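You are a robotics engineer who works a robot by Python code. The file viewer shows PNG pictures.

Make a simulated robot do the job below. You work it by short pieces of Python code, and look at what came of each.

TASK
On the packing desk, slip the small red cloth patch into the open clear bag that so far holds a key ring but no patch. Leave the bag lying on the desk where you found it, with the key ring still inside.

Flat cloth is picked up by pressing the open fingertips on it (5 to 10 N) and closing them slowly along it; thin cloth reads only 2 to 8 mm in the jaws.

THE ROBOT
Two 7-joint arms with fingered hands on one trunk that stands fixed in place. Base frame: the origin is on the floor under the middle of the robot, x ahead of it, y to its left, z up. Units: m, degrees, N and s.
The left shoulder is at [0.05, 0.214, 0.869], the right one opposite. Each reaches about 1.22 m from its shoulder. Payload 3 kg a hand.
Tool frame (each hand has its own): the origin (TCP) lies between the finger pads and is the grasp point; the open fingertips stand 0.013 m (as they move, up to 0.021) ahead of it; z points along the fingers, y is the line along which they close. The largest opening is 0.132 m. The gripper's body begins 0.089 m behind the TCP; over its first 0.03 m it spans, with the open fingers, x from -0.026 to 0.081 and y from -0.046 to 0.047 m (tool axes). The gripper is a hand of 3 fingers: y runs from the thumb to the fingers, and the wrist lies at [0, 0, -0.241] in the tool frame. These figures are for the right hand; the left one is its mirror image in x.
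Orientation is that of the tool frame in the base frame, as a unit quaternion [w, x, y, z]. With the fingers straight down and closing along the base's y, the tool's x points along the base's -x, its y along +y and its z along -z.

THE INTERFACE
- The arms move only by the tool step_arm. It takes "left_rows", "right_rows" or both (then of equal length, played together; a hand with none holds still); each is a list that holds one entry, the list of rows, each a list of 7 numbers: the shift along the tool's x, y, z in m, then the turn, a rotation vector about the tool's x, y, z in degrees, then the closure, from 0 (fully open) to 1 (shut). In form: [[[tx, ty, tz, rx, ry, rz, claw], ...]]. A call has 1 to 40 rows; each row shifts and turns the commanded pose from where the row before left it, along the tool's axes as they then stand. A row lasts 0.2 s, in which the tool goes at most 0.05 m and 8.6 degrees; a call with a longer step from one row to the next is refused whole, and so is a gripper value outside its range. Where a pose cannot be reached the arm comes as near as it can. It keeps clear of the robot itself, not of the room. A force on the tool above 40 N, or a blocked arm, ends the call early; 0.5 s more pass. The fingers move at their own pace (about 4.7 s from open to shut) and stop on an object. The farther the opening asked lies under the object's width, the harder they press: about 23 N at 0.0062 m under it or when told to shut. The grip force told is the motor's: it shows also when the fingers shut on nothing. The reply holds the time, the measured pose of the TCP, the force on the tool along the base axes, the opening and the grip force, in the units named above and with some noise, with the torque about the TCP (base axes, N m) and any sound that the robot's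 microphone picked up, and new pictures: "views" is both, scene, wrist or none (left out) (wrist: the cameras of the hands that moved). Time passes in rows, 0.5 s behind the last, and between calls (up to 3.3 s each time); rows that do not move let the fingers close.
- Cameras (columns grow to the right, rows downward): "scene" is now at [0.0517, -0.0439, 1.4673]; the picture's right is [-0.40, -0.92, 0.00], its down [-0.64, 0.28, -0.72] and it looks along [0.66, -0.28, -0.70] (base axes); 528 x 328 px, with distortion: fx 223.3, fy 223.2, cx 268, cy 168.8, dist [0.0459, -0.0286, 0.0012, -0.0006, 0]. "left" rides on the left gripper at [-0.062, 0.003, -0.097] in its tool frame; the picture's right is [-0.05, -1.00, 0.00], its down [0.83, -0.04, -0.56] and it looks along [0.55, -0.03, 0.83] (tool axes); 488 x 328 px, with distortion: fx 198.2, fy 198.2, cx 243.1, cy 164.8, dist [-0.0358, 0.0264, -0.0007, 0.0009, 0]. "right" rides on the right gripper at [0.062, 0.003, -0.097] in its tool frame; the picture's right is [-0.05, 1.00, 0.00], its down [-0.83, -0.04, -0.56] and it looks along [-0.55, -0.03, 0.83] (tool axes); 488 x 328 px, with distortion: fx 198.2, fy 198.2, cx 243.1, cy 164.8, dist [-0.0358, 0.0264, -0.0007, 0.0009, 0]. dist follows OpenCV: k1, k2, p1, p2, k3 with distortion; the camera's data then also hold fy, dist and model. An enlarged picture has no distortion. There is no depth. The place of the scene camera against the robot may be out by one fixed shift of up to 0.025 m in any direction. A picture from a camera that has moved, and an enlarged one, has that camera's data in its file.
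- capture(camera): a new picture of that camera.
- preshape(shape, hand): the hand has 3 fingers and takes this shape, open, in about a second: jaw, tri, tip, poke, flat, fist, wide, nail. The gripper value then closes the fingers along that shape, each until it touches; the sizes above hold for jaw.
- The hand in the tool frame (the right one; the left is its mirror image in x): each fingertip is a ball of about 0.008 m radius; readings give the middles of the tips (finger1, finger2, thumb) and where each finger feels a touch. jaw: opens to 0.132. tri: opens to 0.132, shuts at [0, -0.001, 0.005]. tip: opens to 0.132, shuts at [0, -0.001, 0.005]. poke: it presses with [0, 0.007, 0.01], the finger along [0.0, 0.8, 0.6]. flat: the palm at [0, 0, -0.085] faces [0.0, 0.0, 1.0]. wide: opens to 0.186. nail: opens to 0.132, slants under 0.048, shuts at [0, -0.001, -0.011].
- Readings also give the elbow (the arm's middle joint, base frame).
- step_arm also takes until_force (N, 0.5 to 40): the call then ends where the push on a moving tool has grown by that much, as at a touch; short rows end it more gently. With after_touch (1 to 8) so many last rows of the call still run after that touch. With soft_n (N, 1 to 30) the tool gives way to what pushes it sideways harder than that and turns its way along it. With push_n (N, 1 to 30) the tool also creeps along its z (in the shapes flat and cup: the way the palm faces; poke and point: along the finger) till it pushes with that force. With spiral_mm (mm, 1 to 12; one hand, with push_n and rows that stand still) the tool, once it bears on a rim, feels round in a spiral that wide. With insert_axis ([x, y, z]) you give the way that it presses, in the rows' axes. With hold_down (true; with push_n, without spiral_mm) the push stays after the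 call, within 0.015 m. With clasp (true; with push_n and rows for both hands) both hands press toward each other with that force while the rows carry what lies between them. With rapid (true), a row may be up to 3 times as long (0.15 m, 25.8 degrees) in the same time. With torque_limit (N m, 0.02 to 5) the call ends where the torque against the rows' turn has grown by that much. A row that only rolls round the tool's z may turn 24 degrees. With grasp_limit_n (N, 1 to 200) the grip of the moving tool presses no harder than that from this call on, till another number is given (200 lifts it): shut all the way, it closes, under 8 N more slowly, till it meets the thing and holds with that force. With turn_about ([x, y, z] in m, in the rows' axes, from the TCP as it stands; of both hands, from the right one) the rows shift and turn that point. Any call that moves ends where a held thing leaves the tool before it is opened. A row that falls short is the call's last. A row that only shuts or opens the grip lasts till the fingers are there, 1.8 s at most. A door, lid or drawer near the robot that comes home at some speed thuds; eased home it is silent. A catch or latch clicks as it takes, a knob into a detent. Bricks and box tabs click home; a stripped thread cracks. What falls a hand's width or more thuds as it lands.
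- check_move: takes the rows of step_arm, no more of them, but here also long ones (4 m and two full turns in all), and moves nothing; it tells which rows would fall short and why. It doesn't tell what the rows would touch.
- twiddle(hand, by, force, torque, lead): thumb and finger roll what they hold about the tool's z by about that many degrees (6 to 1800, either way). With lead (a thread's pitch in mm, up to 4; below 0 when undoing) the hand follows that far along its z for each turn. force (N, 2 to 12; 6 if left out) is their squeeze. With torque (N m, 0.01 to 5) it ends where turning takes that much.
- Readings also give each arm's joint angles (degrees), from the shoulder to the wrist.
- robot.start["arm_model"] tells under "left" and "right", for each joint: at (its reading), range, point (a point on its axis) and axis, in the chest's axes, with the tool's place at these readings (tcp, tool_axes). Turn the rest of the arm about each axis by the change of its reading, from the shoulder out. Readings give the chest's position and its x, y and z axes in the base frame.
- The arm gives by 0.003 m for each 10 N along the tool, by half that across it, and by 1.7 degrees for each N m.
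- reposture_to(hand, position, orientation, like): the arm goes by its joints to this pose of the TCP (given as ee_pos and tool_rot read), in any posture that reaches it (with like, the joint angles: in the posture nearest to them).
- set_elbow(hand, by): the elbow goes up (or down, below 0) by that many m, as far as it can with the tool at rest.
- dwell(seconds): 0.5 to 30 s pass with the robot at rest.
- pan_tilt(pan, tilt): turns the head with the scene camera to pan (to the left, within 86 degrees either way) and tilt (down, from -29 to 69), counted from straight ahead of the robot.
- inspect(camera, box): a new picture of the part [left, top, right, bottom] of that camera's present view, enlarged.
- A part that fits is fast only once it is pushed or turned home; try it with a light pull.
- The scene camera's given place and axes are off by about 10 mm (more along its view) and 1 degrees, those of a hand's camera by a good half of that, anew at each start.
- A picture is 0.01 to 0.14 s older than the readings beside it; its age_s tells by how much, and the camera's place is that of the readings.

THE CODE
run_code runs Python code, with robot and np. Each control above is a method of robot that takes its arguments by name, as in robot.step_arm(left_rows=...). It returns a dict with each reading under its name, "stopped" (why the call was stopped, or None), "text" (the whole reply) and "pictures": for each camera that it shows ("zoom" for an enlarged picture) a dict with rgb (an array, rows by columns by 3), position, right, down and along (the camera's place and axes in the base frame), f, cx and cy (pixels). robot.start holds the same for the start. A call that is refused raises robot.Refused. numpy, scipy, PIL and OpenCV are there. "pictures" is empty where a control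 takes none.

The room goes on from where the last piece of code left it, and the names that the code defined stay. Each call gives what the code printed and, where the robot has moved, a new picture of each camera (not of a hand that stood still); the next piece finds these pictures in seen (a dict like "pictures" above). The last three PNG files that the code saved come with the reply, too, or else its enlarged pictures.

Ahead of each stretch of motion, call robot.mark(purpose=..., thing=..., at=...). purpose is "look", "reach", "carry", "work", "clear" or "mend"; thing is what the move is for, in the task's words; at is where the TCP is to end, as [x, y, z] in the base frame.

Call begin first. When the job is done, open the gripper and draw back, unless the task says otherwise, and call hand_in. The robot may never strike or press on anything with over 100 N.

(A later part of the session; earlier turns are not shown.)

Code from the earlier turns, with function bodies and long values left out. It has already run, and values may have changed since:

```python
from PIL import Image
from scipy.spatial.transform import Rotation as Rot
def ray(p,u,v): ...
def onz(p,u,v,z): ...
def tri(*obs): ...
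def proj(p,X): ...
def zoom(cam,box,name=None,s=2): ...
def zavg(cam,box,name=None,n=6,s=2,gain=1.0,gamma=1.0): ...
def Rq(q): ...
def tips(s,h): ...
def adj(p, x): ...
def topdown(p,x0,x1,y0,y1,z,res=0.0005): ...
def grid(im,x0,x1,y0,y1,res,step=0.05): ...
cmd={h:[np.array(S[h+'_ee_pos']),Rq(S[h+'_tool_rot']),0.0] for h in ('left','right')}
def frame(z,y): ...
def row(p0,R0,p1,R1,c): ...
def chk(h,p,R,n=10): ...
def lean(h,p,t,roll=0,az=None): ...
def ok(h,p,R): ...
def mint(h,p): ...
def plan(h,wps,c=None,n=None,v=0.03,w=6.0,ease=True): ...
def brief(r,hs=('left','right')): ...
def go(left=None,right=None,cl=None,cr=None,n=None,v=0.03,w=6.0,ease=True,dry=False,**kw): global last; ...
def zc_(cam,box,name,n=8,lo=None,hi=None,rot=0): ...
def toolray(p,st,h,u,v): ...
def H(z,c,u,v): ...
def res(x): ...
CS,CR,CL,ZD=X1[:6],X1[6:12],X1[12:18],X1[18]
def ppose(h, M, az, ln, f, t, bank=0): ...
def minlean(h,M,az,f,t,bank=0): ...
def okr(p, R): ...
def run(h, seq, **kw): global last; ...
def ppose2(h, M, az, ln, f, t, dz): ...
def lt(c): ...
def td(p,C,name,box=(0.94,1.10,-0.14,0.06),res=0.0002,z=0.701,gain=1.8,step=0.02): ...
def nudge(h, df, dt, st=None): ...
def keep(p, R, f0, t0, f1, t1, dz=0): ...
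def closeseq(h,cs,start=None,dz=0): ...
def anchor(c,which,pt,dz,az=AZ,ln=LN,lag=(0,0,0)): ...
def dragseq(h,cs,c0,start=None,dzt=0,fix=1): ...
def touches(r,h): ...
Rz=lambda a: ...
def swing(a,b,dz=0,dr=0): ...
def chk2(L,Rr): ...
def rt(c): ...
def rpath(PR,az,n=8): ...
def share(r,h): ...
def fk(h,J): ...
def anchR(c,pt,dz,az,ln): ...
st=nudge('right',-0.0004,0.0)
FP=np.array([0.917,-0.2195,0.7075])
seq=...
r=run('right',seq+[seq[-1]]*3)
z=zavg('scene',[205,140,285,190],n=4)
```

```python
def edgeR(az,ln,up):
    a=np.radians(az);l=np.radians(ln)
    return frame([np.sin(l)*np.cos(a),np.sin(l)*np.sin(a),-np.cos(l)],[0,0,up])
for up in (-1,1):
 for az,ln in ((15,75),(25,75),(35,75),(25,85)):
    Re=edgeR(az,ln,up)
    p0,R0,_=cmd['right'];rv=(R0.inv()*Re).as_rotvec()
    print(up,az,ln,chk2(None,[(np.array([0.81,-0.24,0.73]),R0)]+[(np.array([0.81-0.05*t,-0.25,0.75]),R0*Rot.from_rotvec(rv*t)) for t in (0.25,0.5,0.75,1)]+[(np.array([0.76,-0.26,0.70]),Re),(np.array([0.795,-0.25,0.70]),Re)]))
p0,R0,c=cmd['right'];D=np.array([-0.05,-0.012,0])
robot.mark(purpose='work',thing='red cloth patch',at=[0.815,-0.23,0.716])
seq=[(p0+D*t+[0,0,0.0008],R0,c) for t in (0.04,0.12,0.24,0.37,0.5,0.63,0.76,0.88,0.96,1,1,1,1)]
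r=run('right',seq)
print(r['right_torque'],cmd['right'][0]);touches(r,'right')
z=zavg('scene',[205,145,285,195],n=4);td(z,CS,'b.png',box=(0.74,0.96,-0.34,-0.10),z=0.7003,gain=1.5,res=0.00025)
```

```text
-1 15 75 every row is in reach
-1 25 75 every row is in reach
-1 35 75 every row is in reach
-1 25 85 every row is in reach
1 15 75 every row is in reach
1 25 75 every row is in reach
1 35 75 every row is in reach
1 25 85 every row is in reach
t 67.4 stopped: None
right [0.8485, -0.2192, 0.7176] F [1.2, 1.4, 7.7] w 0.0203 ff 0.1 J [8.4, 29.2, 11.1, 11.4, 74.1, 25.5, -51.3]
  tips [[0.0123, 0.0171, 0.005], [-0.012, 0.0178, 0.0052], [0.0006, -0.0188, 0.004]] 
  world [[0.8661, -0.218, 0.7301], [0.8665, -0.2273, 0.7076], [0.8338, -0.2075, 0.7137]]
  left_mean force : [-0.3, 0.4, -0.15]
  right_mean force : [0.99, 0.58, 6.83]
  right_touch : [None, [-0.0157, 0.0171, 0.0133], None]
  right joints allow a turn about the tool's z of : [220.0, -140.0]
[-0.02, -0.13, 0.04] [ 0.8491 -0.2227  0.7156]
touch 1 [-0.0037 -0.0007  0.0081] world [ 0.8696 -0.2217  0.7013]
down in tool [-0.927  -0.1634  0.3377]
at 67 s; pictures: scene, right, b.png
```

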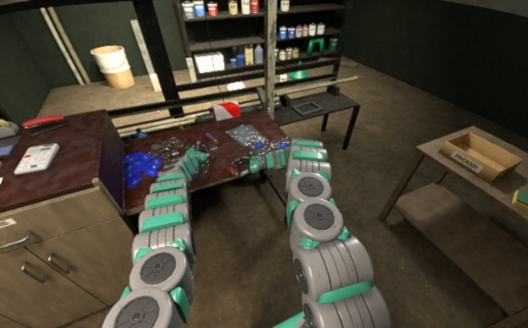

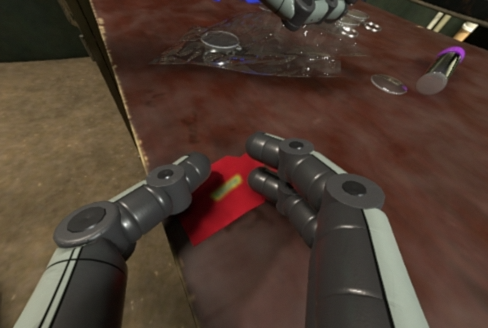

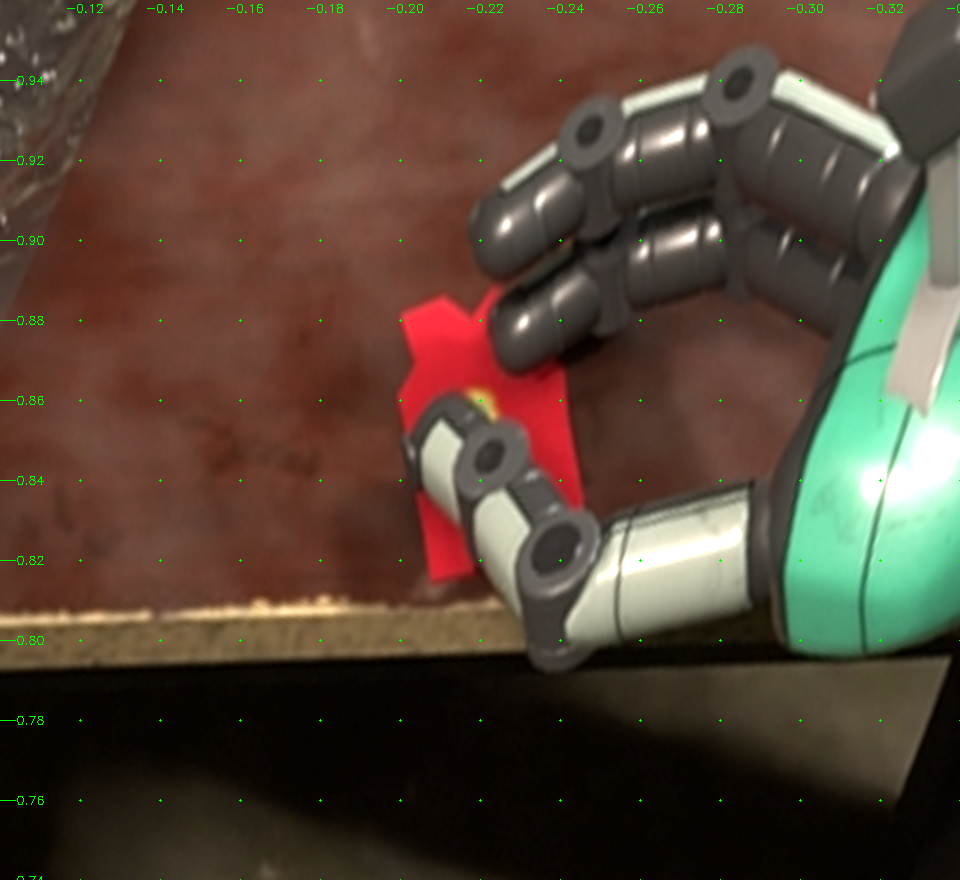

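```python
p0,R0,c=cmd['right'];D=np.array([-0.0315,-0.008,0])
seq=[(p0+D*t+[0,0,0.0003],R0,c) for t in (0.08,0.22,0.4,0.58,0.76,0.9,1,1,1,1)]
r=run('right',seq)
z=zavg('scene',[205,145,285,195],n=4);td(z,CS,'b.png',box=(0.74,0.96,-0.34,-0.10),z=0.7003,gain=1.5,res=0.00025)
z=zavg('right',[140,120,350,260],'a.png',gain=1.6,n=3)
```

```text
t 69.5 stopped: None
right [0.8182, -0.2286, 0.7167] F [1.6, 0.9, 7.0] w 0.0197 ff 0.0 J [8.7, 27.8, 12.8, 13.7, 71.7, 25.3, -57.2]
  tips [[0.0123, 0.0171, 0.005], [-0.012, 0.0178, 0.0052], [0.0006, -0.0188, 0.004]] 
  world [[0.8359, -0.2275, 0.7292], [0.8362, -0.2367, 0.7067], [0.8035, -0.2168, 0.7129]]
  left_mean force : [0.16, 0.22, -0.03]
  right_mean force : [1.43, 0.26, 6.57]
  right_touch : [None, [-0.0156, 0.0168, 0.0147], None]
  right joints allow a turn about the tool's z of : [230.0, -130.0]
at 70 s; pictures: scene, right, b.png, a.png
```

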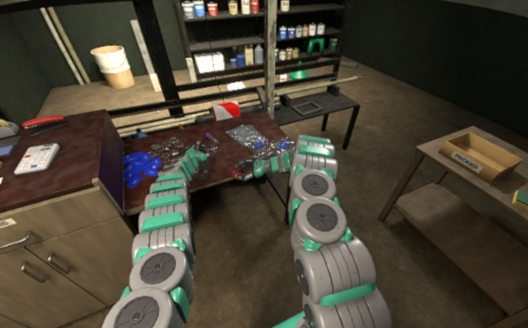

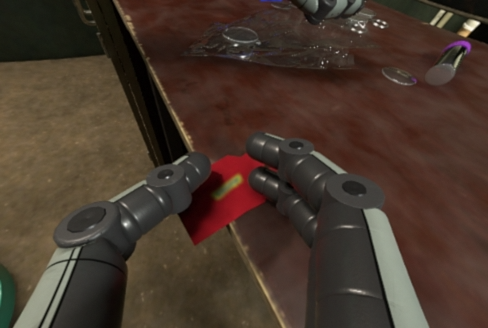

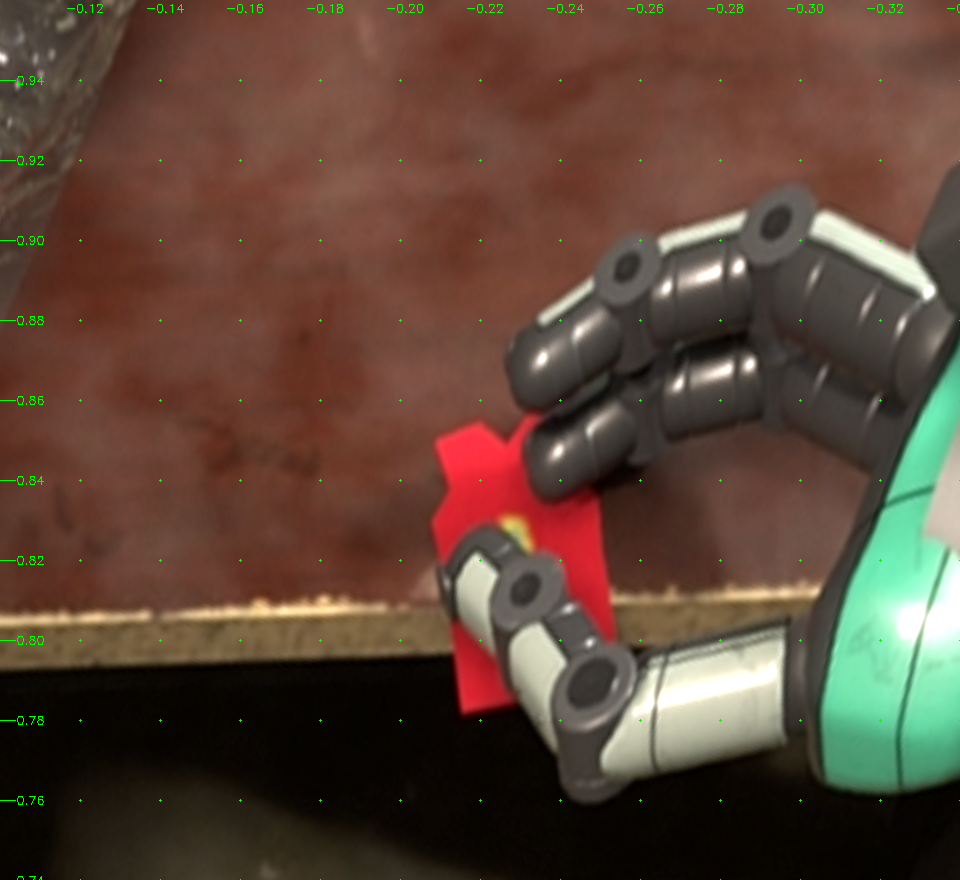

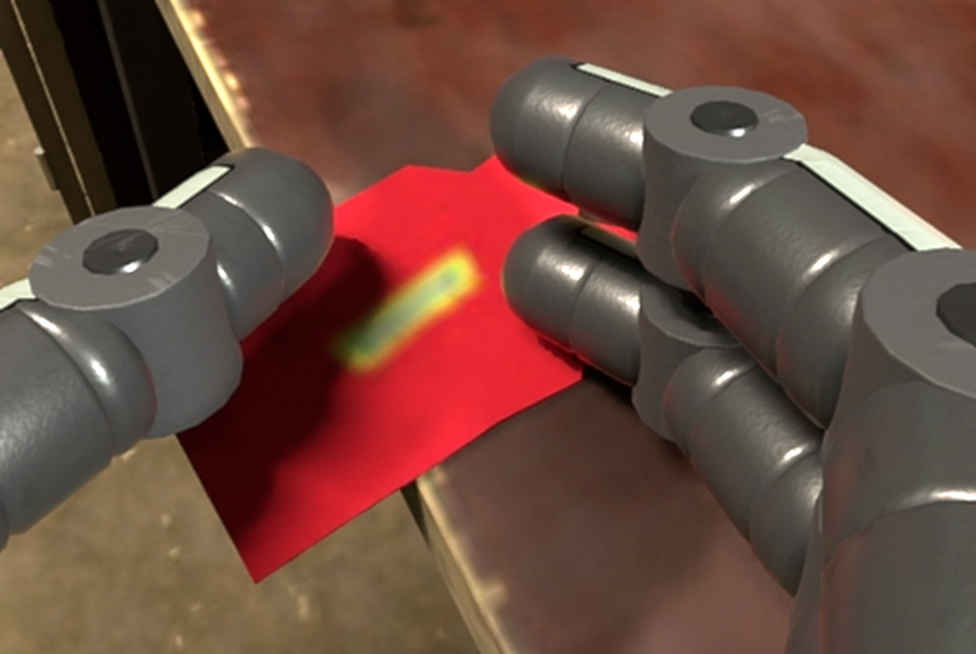

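```python
p0,R0,c=cmd['right'];Re=edgeR(15,75,-1);rv=(R0.inv()*Re).as_rotvec()
Rt=lambda t:R0*Rot.from_rotvec(rv*t)
robot.mark(purpose='reach',thing='red cloth patch',at=[0.792,-0.235,0.701])
r=run('right',[(p0+[0,0,d],R0,c) for d in (0.002,0.004,0.007,0.012)])
r=go(right=[([0.811,-0.233,0.742],Rt(0.08)),([0.778,-0.245,0.745],Rt(0.5)),([0.755,-0.246,0.718],Rt(0.92)),([0.764,-0.2425,0.701],Re)],cr=0.77,w=7)
z=zavg('scene',[205,145,285,195],'b.png',n=4,gain=1.5)
ze_=zavg('right',[140,70,350,210],'a.png',gain=1.6,n=3)
```

```text
t 70.7 stopped: None
right [0.8177, -0.2289, 0.7265] F [-0.2, 0.4, 0.4] w 0.0194 ff 0.1 J [8.9, 27.3, 12.7, 14.0, 71.0, 25.1, -56.5]
  tips [[0.0123, 0.0171, 0.005], [-0.0123, 0.0167, 0.0051], [0.0006, -0.0188, 0.004]] 
  world [[0.8354, -0.2278, 0.7389], [0.8346, -0.2367, 0.716], [0.803, -0.2171, 0.7227]]
  right joints allow a turn about the tool's z of : [230.0, -130.0]
t 75.5 stopped: None
right [0.7641, -0.2392, 0.7007] F [0.0, -0.4, -0.4] w 0.029 ff 0.1 J [-3.1, 23.0, 30.5, 28.2, 117.9, 21.0, -19.6]
  tips [[0.0118, 0.0231, 0.0056], [-0.0119, 0.0236, 0.0051], [-0.0004, -0.0233, 0.0043]] 
  world [[0.7666, -0.2508, 0.6769], [0.76, -0.228, 0.6766], [0.7738, -0.2362, 0.7221]]
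  right joints allow a turn about the tool's z of : [190.0, -150.0]
at 76 s; pictures: scene, right, b.png, a.png
```

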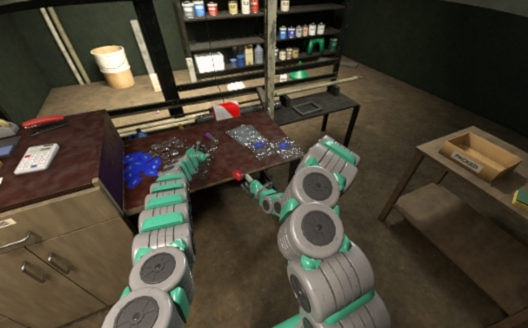

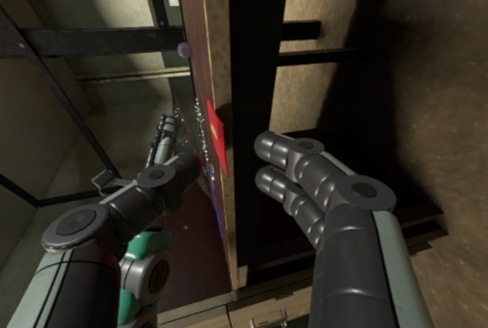

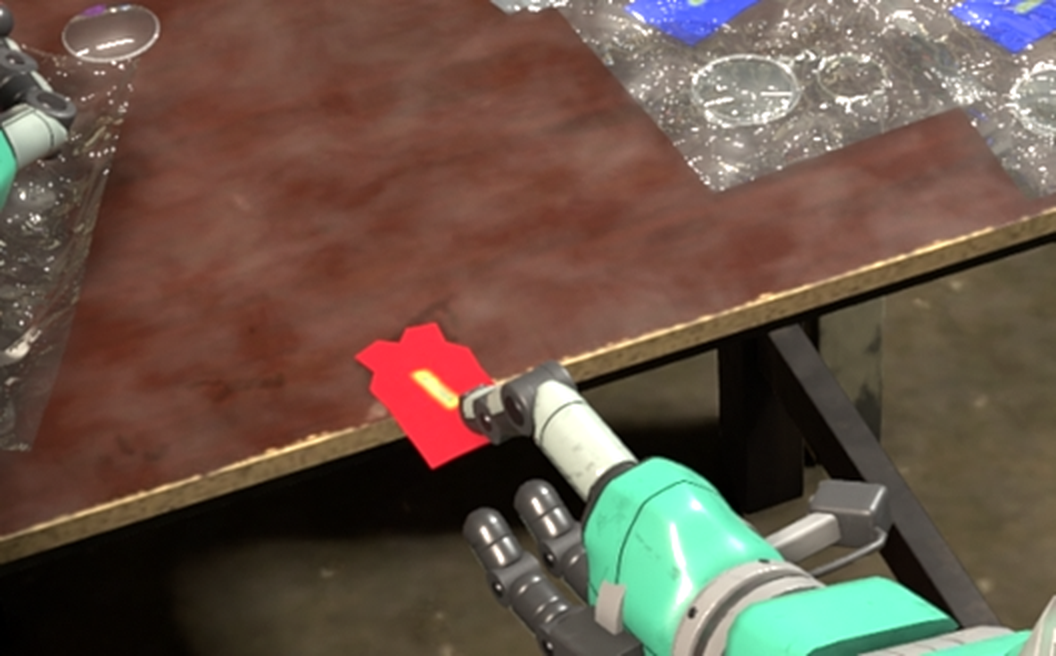

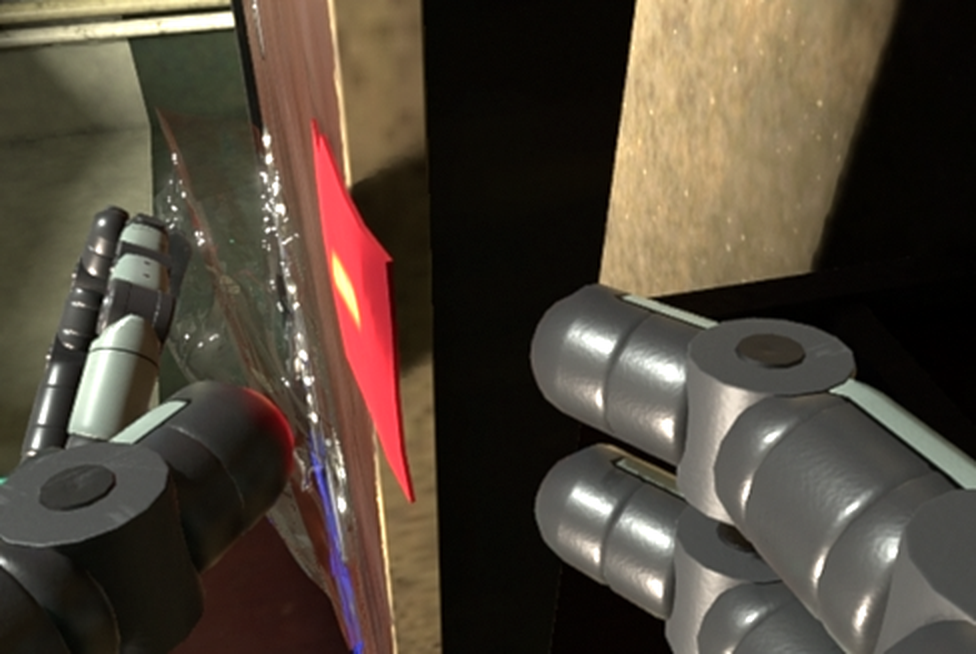

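```python
zsx=z
A=tri((adj(zsx,CS),433/2,469/2),(adj(ze_,CR),412/2,502/2));print('bl',A)
print('tr',tri((adj(zsx,CS),436/2,323/2),(adj(ze_,CR),313/2,120/2)))
o,d=ray(adj(ze_,CR),391/2,261/2)
for s in (0.115,0.12,0.125,0.13,0.135): print(o+s*d,np.linalg.norm(o+s*d-A[0]))
print('edge',[onz(adj(zsx,CS),u/2,v/2,0.6996) for u,v in [(330,435),(385,418),(580,357)]])
print('sides',[onz(adj(zsx,CS),u/2,v/2,0.7012) for u,v in [(370,388),(400,425),(470,347),(490,377)]])
print(tips(last,'right'),[proj(adj(zsx,CS),t)*2 for t in tips(last,'right')])
```

```text
bl (array([ 0.7762, -0.2178,  0.701 ]), [np.float64(0.0006316407939815181), np.float64(0.0006316407939813629)])
tr (array([ 0.8474, -0.2419,  0.704 ]), [np.float64(0.0001950771964464235), np.float64(0.0001950771964461819)])
[ 0.7838 -0.2568  0.7014] 0.03972830308031087
[ 0.7878 -0.2538  0.7007] 0.03783772453991279
[ 0.7918 -0.2508  0.7001] 0.03653831866788056
[ 0.7958 -0.2478  0.6995] 0.03589434584712286
[ 0.7997 -0.2449  0.6989] 0.0359410544713165
edge [array([ 0.8086, -0.1878,  0.6996]), array([ 0.8092, -0.2093,  0.6996]), array([ 0.8121, -0.2879,  0.6996])]
sides [array([ 0.8253, -0.2085,  0.7012]), array([ 0.8019, -0.213 ,  0.7012]), array([ 0.8321, -0.2504,  0.7012]), array([ 0.8134, -0.2522,  0.7012])]
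[[ 0.7666 -0.2508  0.6769]
 [ 0.76   -0.228   0.6766]
 [ 0.7738 -0.2362  0.7221]] [array([530.8247, 504.4362]), array([478.6048, 534.4235]), array([478.8701, 417.1054])]
at 76 s; pictures: none, as the robot has not moved
```

```python
r=go(right=[([0.789,-0.2385,0.7025],Re)],cr=0.86,v=0.008)
z=zavg('right',[170,100,320,200],'a.png',gain=1.6,n=3)
p=np.array(r['right_ee_pos'])
if abs(p[1]+0.237)<0.004 and abs(p[0]-0.789)<0.004:
    robot.mark(purpose='work',thing='red cloth patch',at=[0.789,-0.237,0.7025])
    r=run('right',[(*cmd['right'][:2],c) for c in (0.9,0.94,1,1,1)])
    touches(r,'right')
    z=zavg('right',[140,70,350,210],'c.png',gain=1.6,n=3)
    z=zavg('scene',[215,155,270,190],'b.png',n=4,gain=1.5)
```

```text
t 76.8 stopped: None
right [0.7888, -0.2371, 0.7017] F [-0.1, 0.2, -1.1] w 0.0181 ff 0.1 J [-6.8, 23.2, 29.8, 26.7, 120.1, 20.7, -14.5]
  tips [[0.0125, 0.0153, 0.0051], [-0.0118, 0.0157, 0.0053], [-0.0002, -0.0159, 0.0037]] 
  world [[0.793, -0.249, 0.6857], [0.7868, -0.2255, 0.6851], [0.7961, -0.2349, 0.7161]]
  right joints allow a turn about the tool's z of : [180.0, -160.0]
t 79.5 stopped: None
right [0.7888, -0.2372, 0.7018] F [-0.1, 0.0, 0.2] w 0.0001 ff 23.1 J [-6.8, 23.2, 29.9, 26.7, 120.2, 20.7, -14.6]
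  tips [[0.0115, 0.0056, 0.0072], [-0.0128, 0.0055, 0.0062], [0.0004, -0.0047, 0.0045]] 
  world [[0.7971, -0.2469, 0.6946], [0.79, -0.2237, 0.6948], [0.7943, -0.2361, 0.7052]]
  left_mean force : [-0.11, 0.05, 0.12]
  right_mean force : [-0.14, -0.08, -0.15]
  right joints allow a turn about the tool's z of : [180.0, -160.0]
down in tool [-0.0058  0.9667  0.2557]
at 80 s; pictures: scene, right, a.png, c.png, b.png
```

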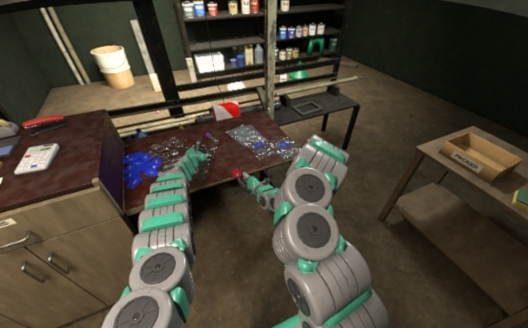

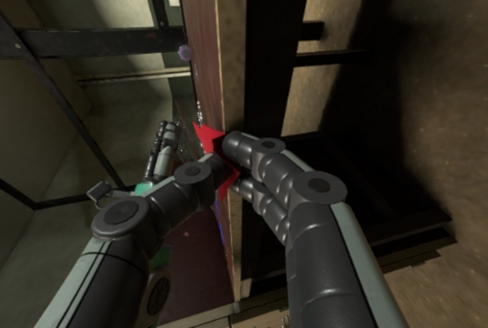

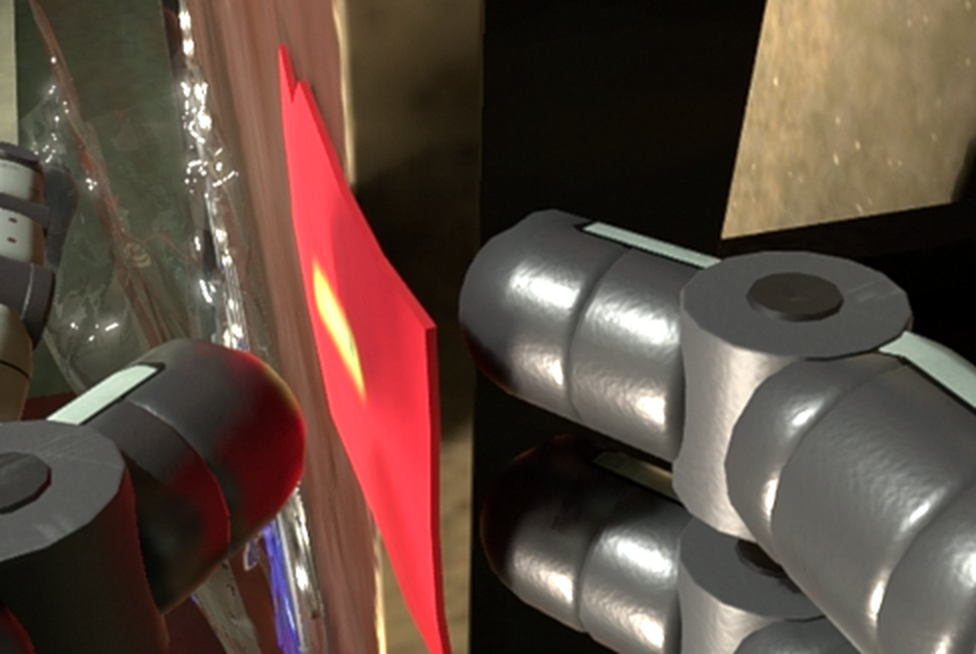

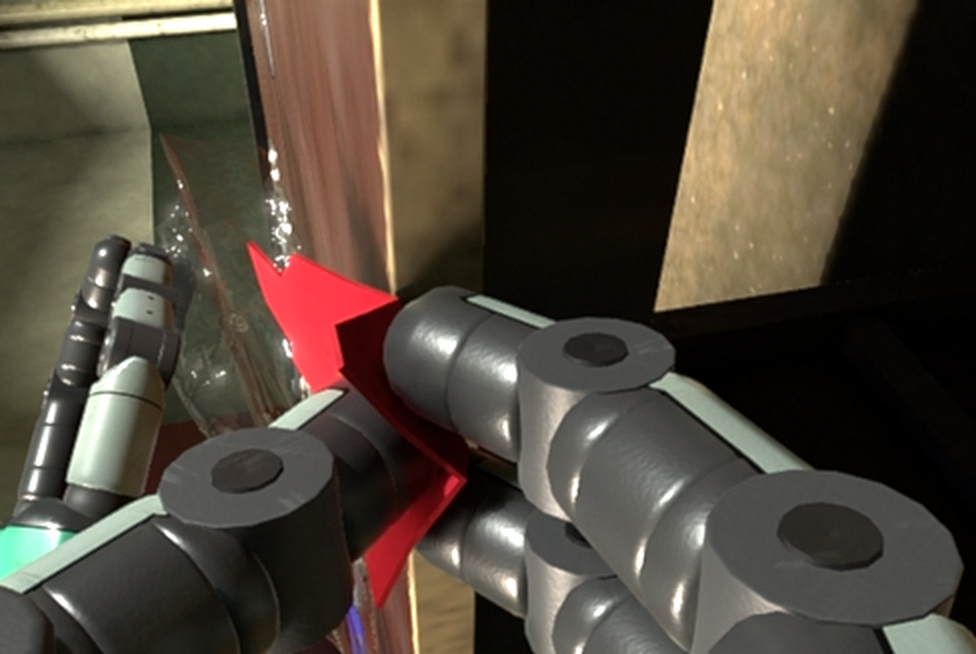

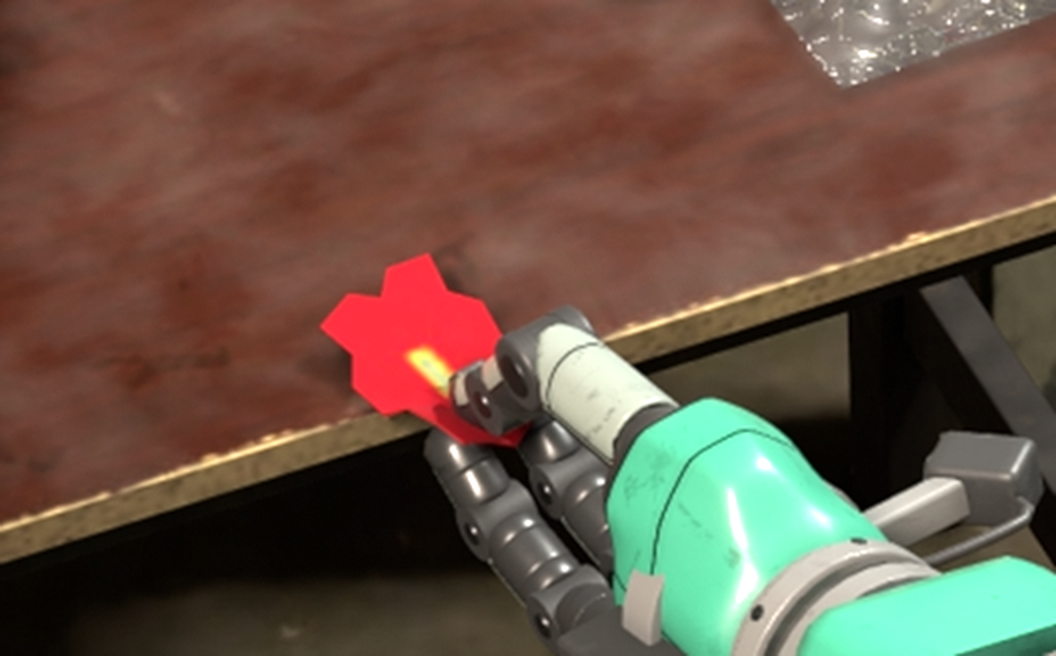

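```python
zsc=z;zrc=zavg('right',[140,70,350,210],n=1)
def tool(h,X,st=None):
    st=st or last;return Rq(st[h+'_tool_rot']).inv().apply(np.array(X)-st[h+'_ee_pos'])
for a,b in [((430,253),(249,241)),((388,267),(280,271))]:
    X,e=tri((adj(zsc,CS),a[0]/2,a[1]/2),(adj(zrc,CR),b[0]/2,b[1]/2));print(X,e,tool('right',X))
def spheres(h,p,R,w=0.0):
    s=1 if h=='right' else -1;L=[]
    for x,sg in ((0.012,1),(-0.012,1),(0,-1)):
        pts=np.array([[x,sg*(0.005+w/2),0.005],[x,sg*(0.021+w*0.42),-0.015],[x,sg*(0.040+w*0.3),-0.047],[x,sg*0.032,-0.09]])
        for i in range(3):
            for t in (0,0.5): L.append((pts[i]+(pts[i+1]-pts[i])*t,0.0095+0.001*i))
    L+=[([0,0.02,-0.11],0.03),([0,-0.02,-0.11],0.03),([0,0,-0.15],0.035),([0,0,-0.19],0.05),([0,0,-0.241],0.055),([s*0.068,0.003,-0.105],0.02),([s*0.04,0,-0.11],0.012)]
    return np.array(p)+R.apply(np.array([a for a,b in L])),np.array([b for a,b in L])
def deskclear(h,p,R):
    P,rad=spheres(h,p,R);dx=np.maximum(0.801-0.038*P[:,1]-P[:,0],0);dz=np.maximum(P[:,2]-0.70,0)
    return (np.hypot(dx,dz)-rad).min()
def handclear(PL,PR,w=0):
    A,a=spheres('left',*PL[:2]);B,b=spheres('right',*PR[:2],w)
    return (np.linalg.norm(A[:,None]-B[None],axis=2)-a[:,None]-b[None]).min()
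def insR(az,ln,rho): return lean('right',[1,0,0],ln,roll=180+rho,az=az)
print(insR(15,75,90).as_quat(),Re.as_quat())
RI=insR(62,64,30);p0=cmd['right'][0];rv=(Re.inv()*RI).as_rotvec();Rt=lambda t:Re*Rot.from_rotvec(rv*t)
WR=[(p0+[-0.001,0,0.025],Rt(0.02)),([0.805,-0.252,0.752],Rt(0.3)),([0.858,-0.29,0.752],RI)]
def path(h,wps,n):
    rows,_=plan(h,wps,None,n);p,R,_=cmd[h];out=[]
    for q in rows: p=p+R.apply(q[:3]);R=R*Rot.from_rotvec(q[3:6],degrees=True);out.append((p,R))
    return out
print(np.round([deskclear('right',*q) for q in path('right',WR,22)],3))
def swing2(a,b,dz,dr,pitch):
    p,R=swing(a,b,dz,dr);z=R.apply([0,0,1]);ax=np.cross(z,[0,0,1]);ax/=np.linalg.norm(ax)
    return p,Rot.from_rotvec(ax*np.radians(pitch))*R
WL=[swing2(-32-72*t,-38-60*t,0.005+0.02*t,-0.008*t,7*t) for t in np.linspace(0.125,1,8)]
print(WL[-1][0],np.round([handclear(a,b) for a,b in zip(path('left',WL,22),path('right',WR,22))],3))
go(left=WL,right=WR,n=22,dry=True)
```

```text
[ 0.8402 -0.2363  0.7192] [np.float64(0.0005784547135490266), np.float64(0.0005784547135490392)] [ 0.0124 -0.0295  0.0438]
[ 0.8446 -0.2259  0.7148] [np.float64(8.578035332331099e-05), np.float64(8.578035332348532e-05)] [ 0.0035 -0.0271  0.0517]
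[ 0.6294 -0.483   0.3706 -0.483 ] [ 0.6294 -0.483   0.3706 -0.483 ]
[0.006 0.009 0.017 0.023 0.029 0.032 0.032 0.031 0.028 0.025 0.023 0.022
 0.02  0.019 0.02  0.023 0.026 0.027 0.028 0.029 0.029 0.029]
[ 0.8772 -0.1629  0.7803] [0.17  0.166 0.161 0.157 0.154 0.146 0.139 0.133 0.127 0.123 0.12  0.117
 0.113 0.108 0.105 0.1   0.097 0.096 0.097 0.099 0.1   0.1  ]
NOT MOVED 22 left hand would fall short: row 17, 18, 19 (row 17: joint 2 at its end (1 is at the shoulder); short by 0.006 m and 3.0 degrees; no clear posture reaches the last pose from here; it does with the tool turned by [14.0, -1.0, 6.0] degrees about the base axes)
left fingertips at the last pose, as now bent (base frame): [[0.875, -0.171, 0.79], [0.889, -0.168, 0.77], [0.876, -0.165, 0.779]]
right fingertips at the last pose, as now bent (base frame): [[0.871, -0.285, 0.755], [0.856, -0.288, 0.737], [0.856, -0.282, 0.751]]
at 80 s; pictures: scene, 1080_zoom.png
```

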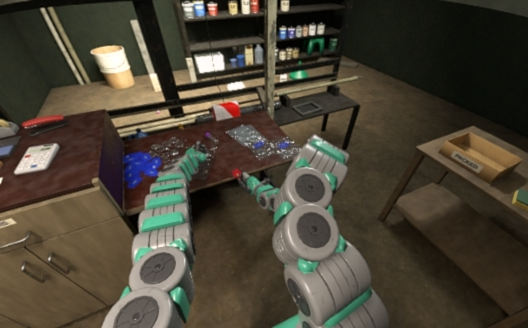

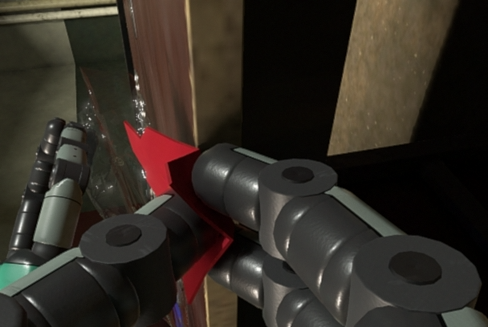

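```python
done=False
for a,b,pt in ((-100,-92,4),(-100,-88,3),(-98,-85,0)):
    WL=[swing2(-32+(a+32)*t,-38+(b+38)*t,0.005+0.02*t,-0.008*t,pt*t) for t in np.linspace(0.125,1,8)]
    t=robot.check_move(left_rows=[plan('left',WL,None,24)[0]],right_rows=[plan('right',WR,None,24)[0]])['text']
    print(a,b,pt,t.split('\n')[0])
    if 'fall short' not in t: done=True;break
if done:
    robot.mark(purpose='carry',thing='red cloth patch to the mouth of the open clear bag',at=[0.858,-0.29,0.752])
    r=go(left=WL,right=WR,n=24)
    zl_=zc_('left',[100,20,400,220],'a.png',lo=10,hi=150,n=4)
    zs_=zavg('scene',[175,130,265,186],'c.png',gain=1.6,n=4)
    zr_=zc_('right',[90,60,330,220],'b.png',lo=10,hi=150,n=4)
```

```text
-100 -92 4 left hand would fall short: row 21 (row 21: joint 2 at its end (1 is at the shoulder); short by 0.003 m and 2.0 degrees; no clear posture reaches the last pose from here; it does with the tool turned by [14.0, 0.0, 5.0] degrees about the base axes)
-100 -88 3 every row is in reach
t 85.0 stopped: None
left [0.8859, -0.1641, 0.7793] F [0.1, -1.0, 0.3] w 0.0 ff 10.4 J [-15.9, 33.8, 7.5, 1.5, -100.3, -24.7, 144.6]
  tips [[-0.0118, 0.0021, 0.0052], [0.012, 0.0083, 0.0073], [-0.0001, -0.0011, 0.0015]] 
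  world [[0.8851, -0.1728, 0.789], [0.8988, -0.1662, 0.7695], [0.8851, -0.1656, 0.7786]]
right [0.8582, -0.288, 0.751] F [0.3, 1.2, 0.4] w 0.0001 ff 23.1 J [21.5, 28.7, 4.0, 8.8, 66.3, 25.8, 0.7]
  tips [[0.0115, 0.0056, 0.0072], [-0.0128, 0.0055, 0.0062], [0.0003, -0.0047, 0.0051]] 
  world [[0.8721, -0.2845, 0.7543], [0.8566, -0.2877, 0.7358], [0.8574, -0.2811, 0.7511]]
  left joints allow a turn about the tool's z of : [320.0, -20.0]
  right joints allow a turn about the tool's z of : [170.0, -200.0]
at 88 s; pictures: scene, right, left, a.png, c.png, b.png
```

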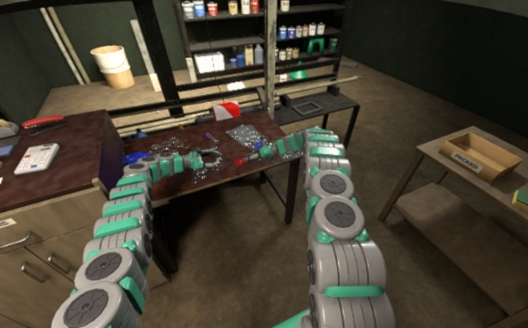

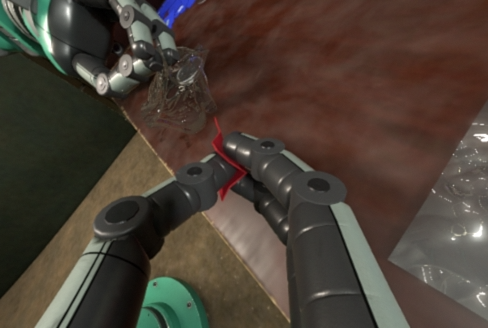

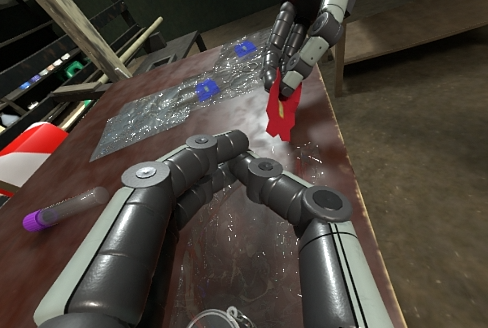

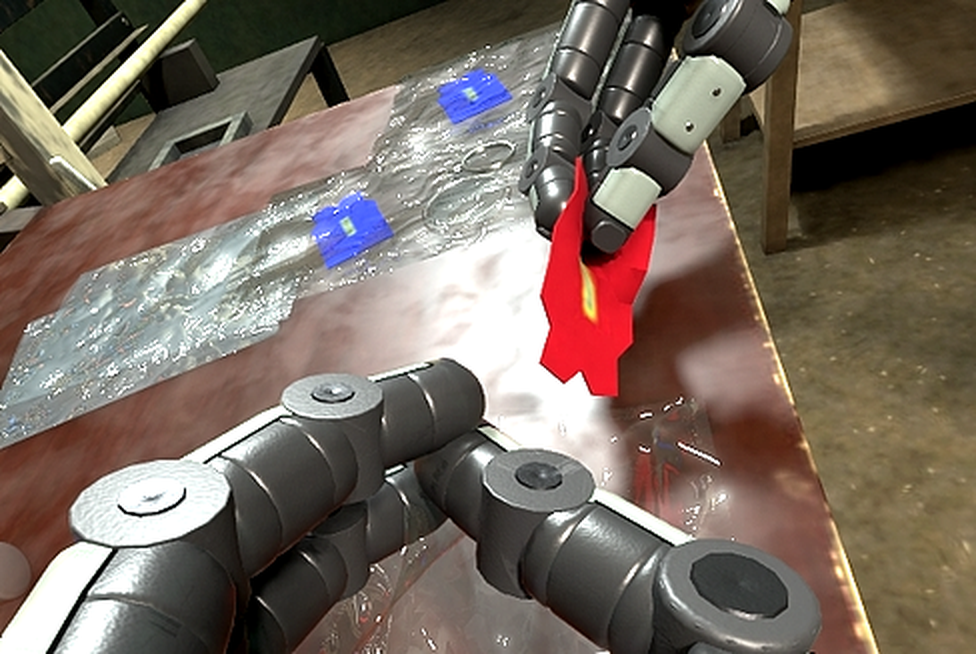

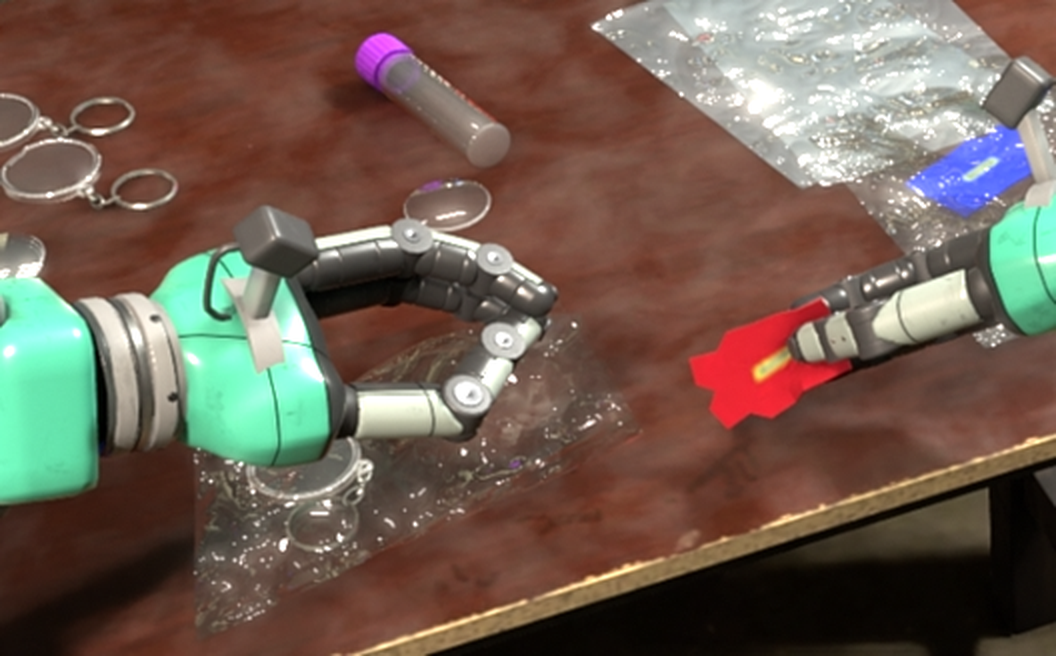

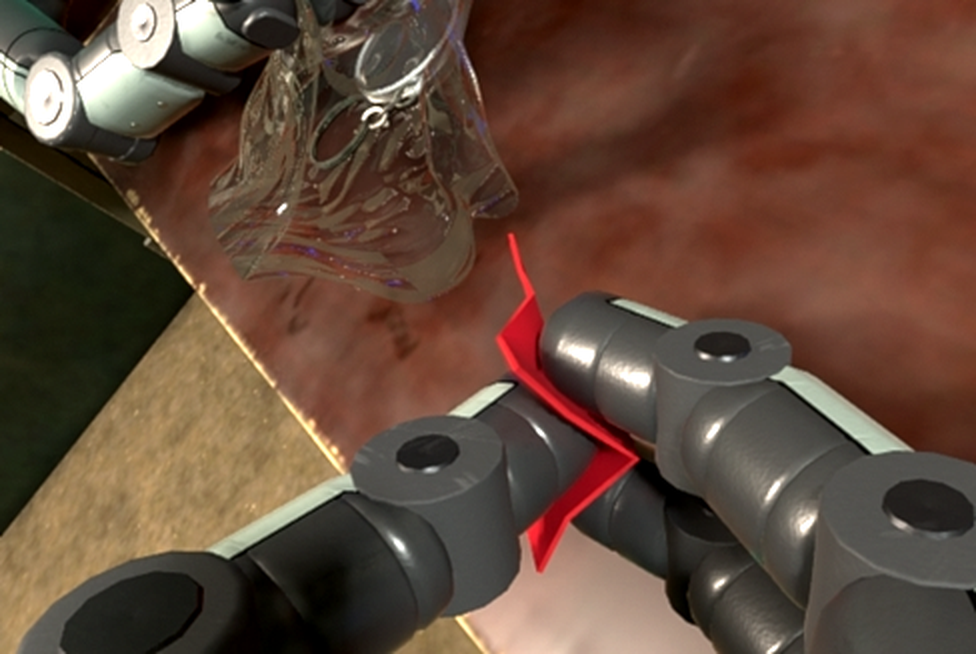

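```python
zr2=zc_('right',[115,35,250,140],'a.png',lo=10,hi=130,n=10)
zs2=zc_('scene',[203,150,239,176],'b.png',lo=15,hi=120,n=12)
zl2=zc_('left',[225,120,345,200],'c.png',lo=20,hi=170,n=8)
print([proj(adj(zr2,CR),t)*2 for t in tips(last,'left')])
```

```text
[array([265.2982,  78.3236]), array([431.2475, 115.6139]), array([315.8207, 137.1799])]
at 96 s; pictures: a.png, b.png, c.png
```

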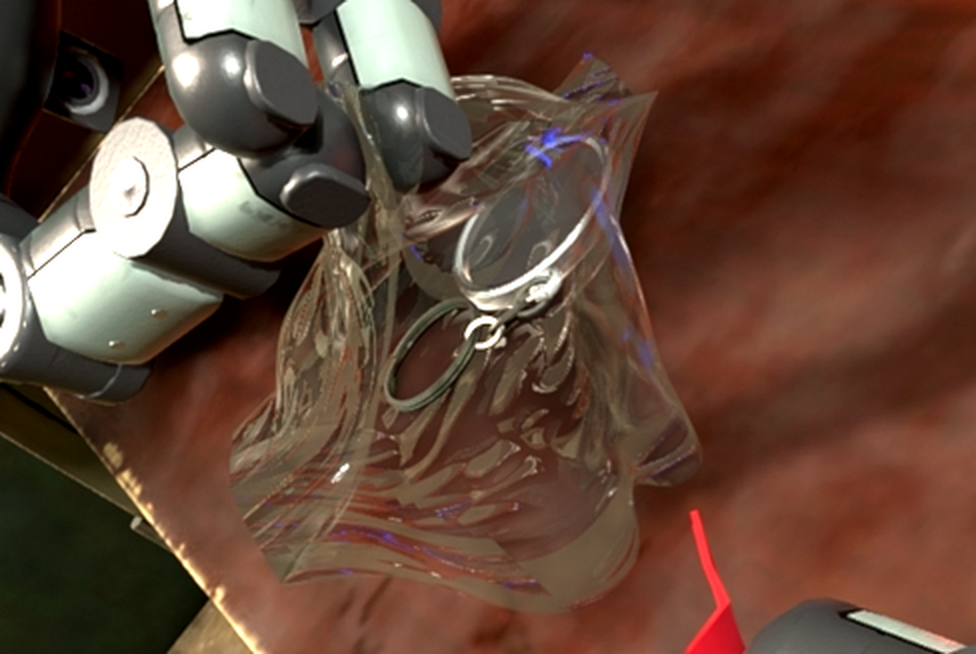

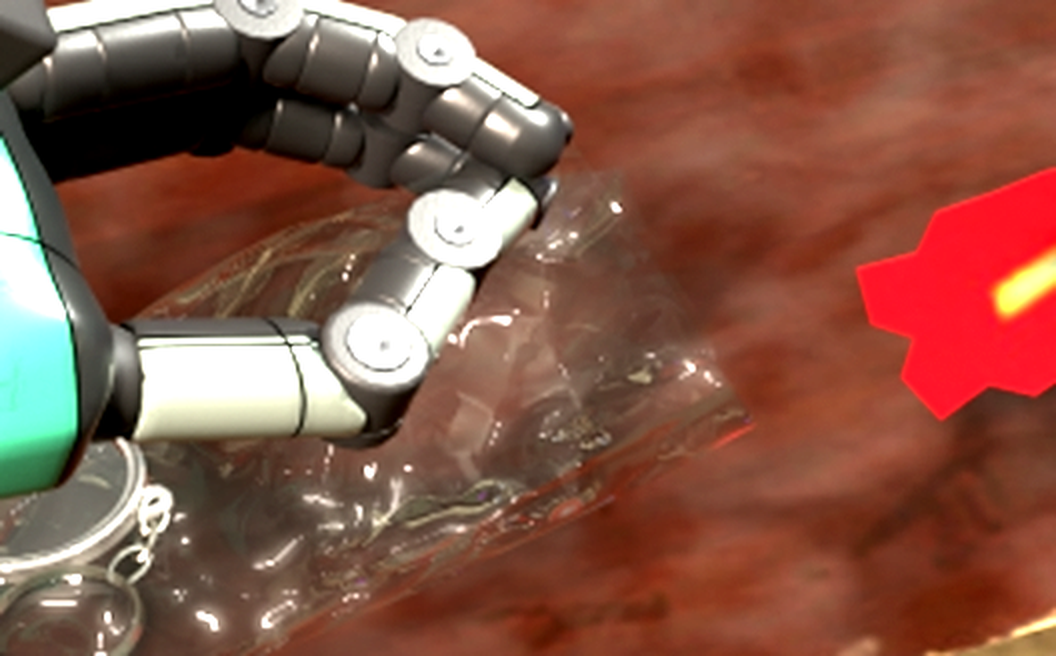

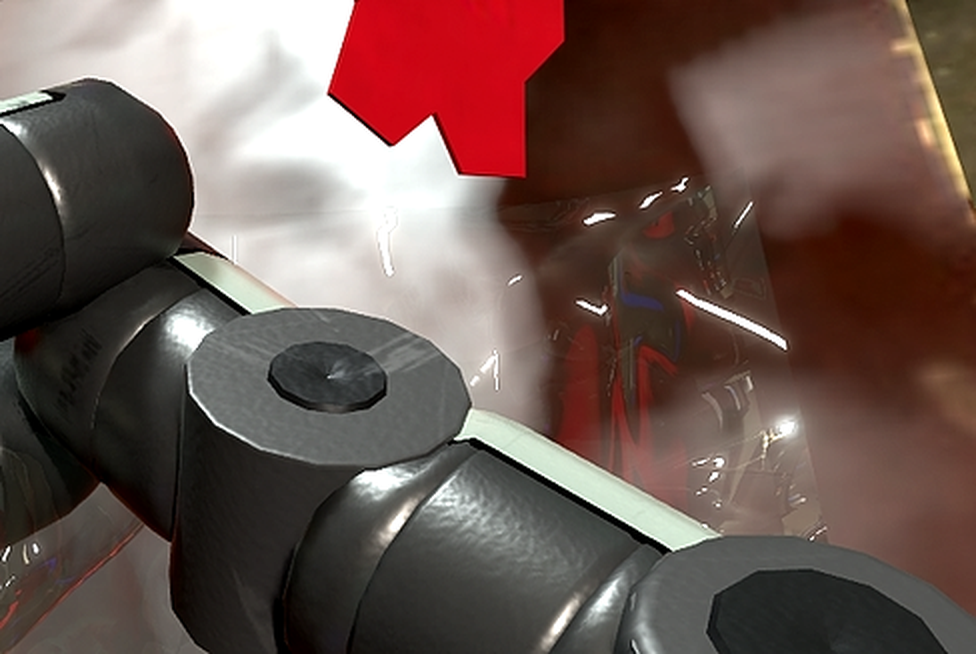

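```python
Sx,Rx,Lx=adj(zs2,CS),adj(zr2,CR),adj(zl2,CL)
NC=tri((Sx,755/2,428/2),(Rx,285/2,583/2),(Lx,745/2,170/2));print('near corner',NC)
def ony(p,u,v,y):
    o,d=ray(p,u,v);return o+d*(y-o[1])/d[1]
for u,v in [(285,583),(360,480),(395,350),(400,230),(400,578),(520,612),(600,600),(640,540),(635,485),(703,455)]:
    X=ony(Rx,u/2,v/2,-0.188);print((u,v),X,proj(Sx,X)*2,proj(Lx,X)*2)
PT=[]
for a,b in [((858,269),(329,93)),((912,338),(434,114)),((941,421),(526,177))]:
    X,e=tri((Sx,a[0]/2,a[1]/2),(Lx,b[0]/2,b[1]/2));PT.append(tool('right',X));print(X,e,PT[-1])
S1=adj(zs_,CS)
print('bottom corners',[onz(S1,u/2,v/2,0.702) for u,v in [(200,640),(195,450)]],'disc',onz(S1,303/2,465/2,0.71),'ring',onz(S1,321/2,526/2,0.706))
print(tri((S1,303/2,465/2),(Rx,532/2,218/2)),tri((S1,321/2,526/2),(Rx,432/2,355/2)))
```

```text
near corner (array([ 0.8343, -0.1979,  0.7542]), [np.float64(0.005385447416237791), np.float64(0.0045363445944011285), np.float64(0.0019816972789192385)])
(285, 583) [ 0.8346 -0.188   0.7542] [686.1113 419.4357] [779.7419 247.4131]
(360, 480) [ 0.8526 -0.188   0.7552] [659.9024 357.6241] [562.1752 267.2822]
(395, 350) [ 0.8695 -0.188   0.7626] [631.5692 275.1462] [354.7113 238.4385]
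(400, 230) [ 0.8817 -0.188   0.7716] [609.1362 202.2945] [193.6721 189.7334]
(400, 578) [ 0.8444 -0.188   0.7414] [679.9072 437.0771] [669.6073 350.4304]
(520, 612) [ 0.8509 -0.188   0.7218] [682.5402 490.2082] [616.7288 470.936 ]
(600, 600) [ 0.8605 -0.188   0.7113] [675.4741 498.4967] [535.1746 530.5566]
(640, 540) [ 0.8725 -0.188   0.7127] [658.2293 455.4112] [423.7859 532.5276]
(635, 485) [ 0.8786 -0.188   0.7202] [645.4506 408.6531] [355.5411 501.7557]
(703, 455) [ 0.8901 -0.188   0.7138] [634.0655 397.3254] [269.1725 540.021 ]
[ 0.8794 -0.2339  0.7395] [np.float64(0.0012054141594970732), np.float64(0.0012054141594971958)] [ 0.0096 -0.0134  0.0569]
[ 0.8692 -0.2407  0.727 ] [np.float64(0.0012612792140442757), np.float64(0.0012612792140446452)] [-0.0071 -0.0106  0.0527]
[ 0.8599 -0.2423  0.7118] [np.float64(0.0012739156234102544), np.float64(0.0012739156234101864)] [-0.0249 -0.009   0.0541]
bottom corners [array([ 0.834 , -0.0108,  0.702 ]), array([ 0.9498, -0.0278,  0.702 ])] disc [ 0.9127 -0.0689  0.71  ] ring [ 0.8766 -0.0687  0.706 ]
(array([ 0.9178, -0.069 ,  0.7057]), [np.float64(0.0001166454120083678), np.float64(0.00011664541200850382)]) (array([ 0.8788, -0.0688,  0.7037]), [np.float64(0.00018979738159994293), np.float64(0.00018979738159982554)])
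at 96 s; pictures: none, as the robot has not moved
```

```python
for X in ([0.9498,-0.0278,0.702],[0.968,-0.03,0.702],[0.834,-0.0108,0.702]): print(X,proj(Rx,X)*2)
for u,v in [(703,455),(690,483),(635,485),(640,540),(600,600),(520,612),(655,92),(500,330)]:
    print((u,v),[(np.round(ony(Rx,u/2,v/2,y),3).tolist(),np.round(proj(Sx,ony(Rx,u/2,v/2,y))*2).tolist()) for y in (-0.18,-0.17)])
def show(z,name,lo,hi,rot=0,s=3,crop=None):
    a=z['rgb'].astype(float)[...,1:].mean(-1)
    im=Image.fromarray(np.clip((a-lo)/(hi-lo)*255,0,255).astype(np.uint8))
    if crop: im=im.crop(crop)
    im.resize((im.width*s,im.height*s),Image.LANCZOS).rotate(rot).save(name)
show(zr2,'a.png',20,90,crop=(90,10,400,325))
show(zs2,'b.png',25,85,crop=(100,50,400,328))
```

```text
[0.9498, -0.0278, 0.702] [551.3423  99.8062]
[0.968, -0.03, 0.702] [600.5776  45.4753]
[0.834, -0.0108, 0.702] [245.3693 430.2656]
(703, 455) [([0.891, -0.18, 0.708], [597.0, 425.0]), ([0.893, -0.17, 0.701], [552.0, 459.0])]
(690, 483) [([0.886, -0.18, 0.706], [605.0, 446.0]), ([0.888, -0.17, 0.699], [560.0, 482.0])]
(635, 485) [([0.879, -0.18, 0.715], [609.0, 437.0]), ([0.88, -0.17, 0.708], [563.0, 473.0])]
(640, 540) [([0.873, -0.18, 0.707], [622.0, 486.0]), ([0.873, -0.17, 0.7], [577.0, 524.0])]
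(600, 600) [([0.86, -0.18, 0.705], [640.0, 531.0]), ([0.86, -0.17, 0.698], [596.0, 572.0])]
(520, 612) [([0.85, -0.18, 0.716], [647.0, 523.0]), ([0.85, -0.17, 0.71], [602.0, 564.0])]
(655, 92) [([0.923, -0.18, 0.754], [527.0, 158.0]), ([0.926, -0.17, 0.749], [477.0, 179.0])]
(500, 330) [([0.882, -0.18, 0.749], [583.0, 298.0]), ([0.883, -0.17, 0.744], [535.0, 326.0])]
at 96 s; pictures: a.png, b.png
```

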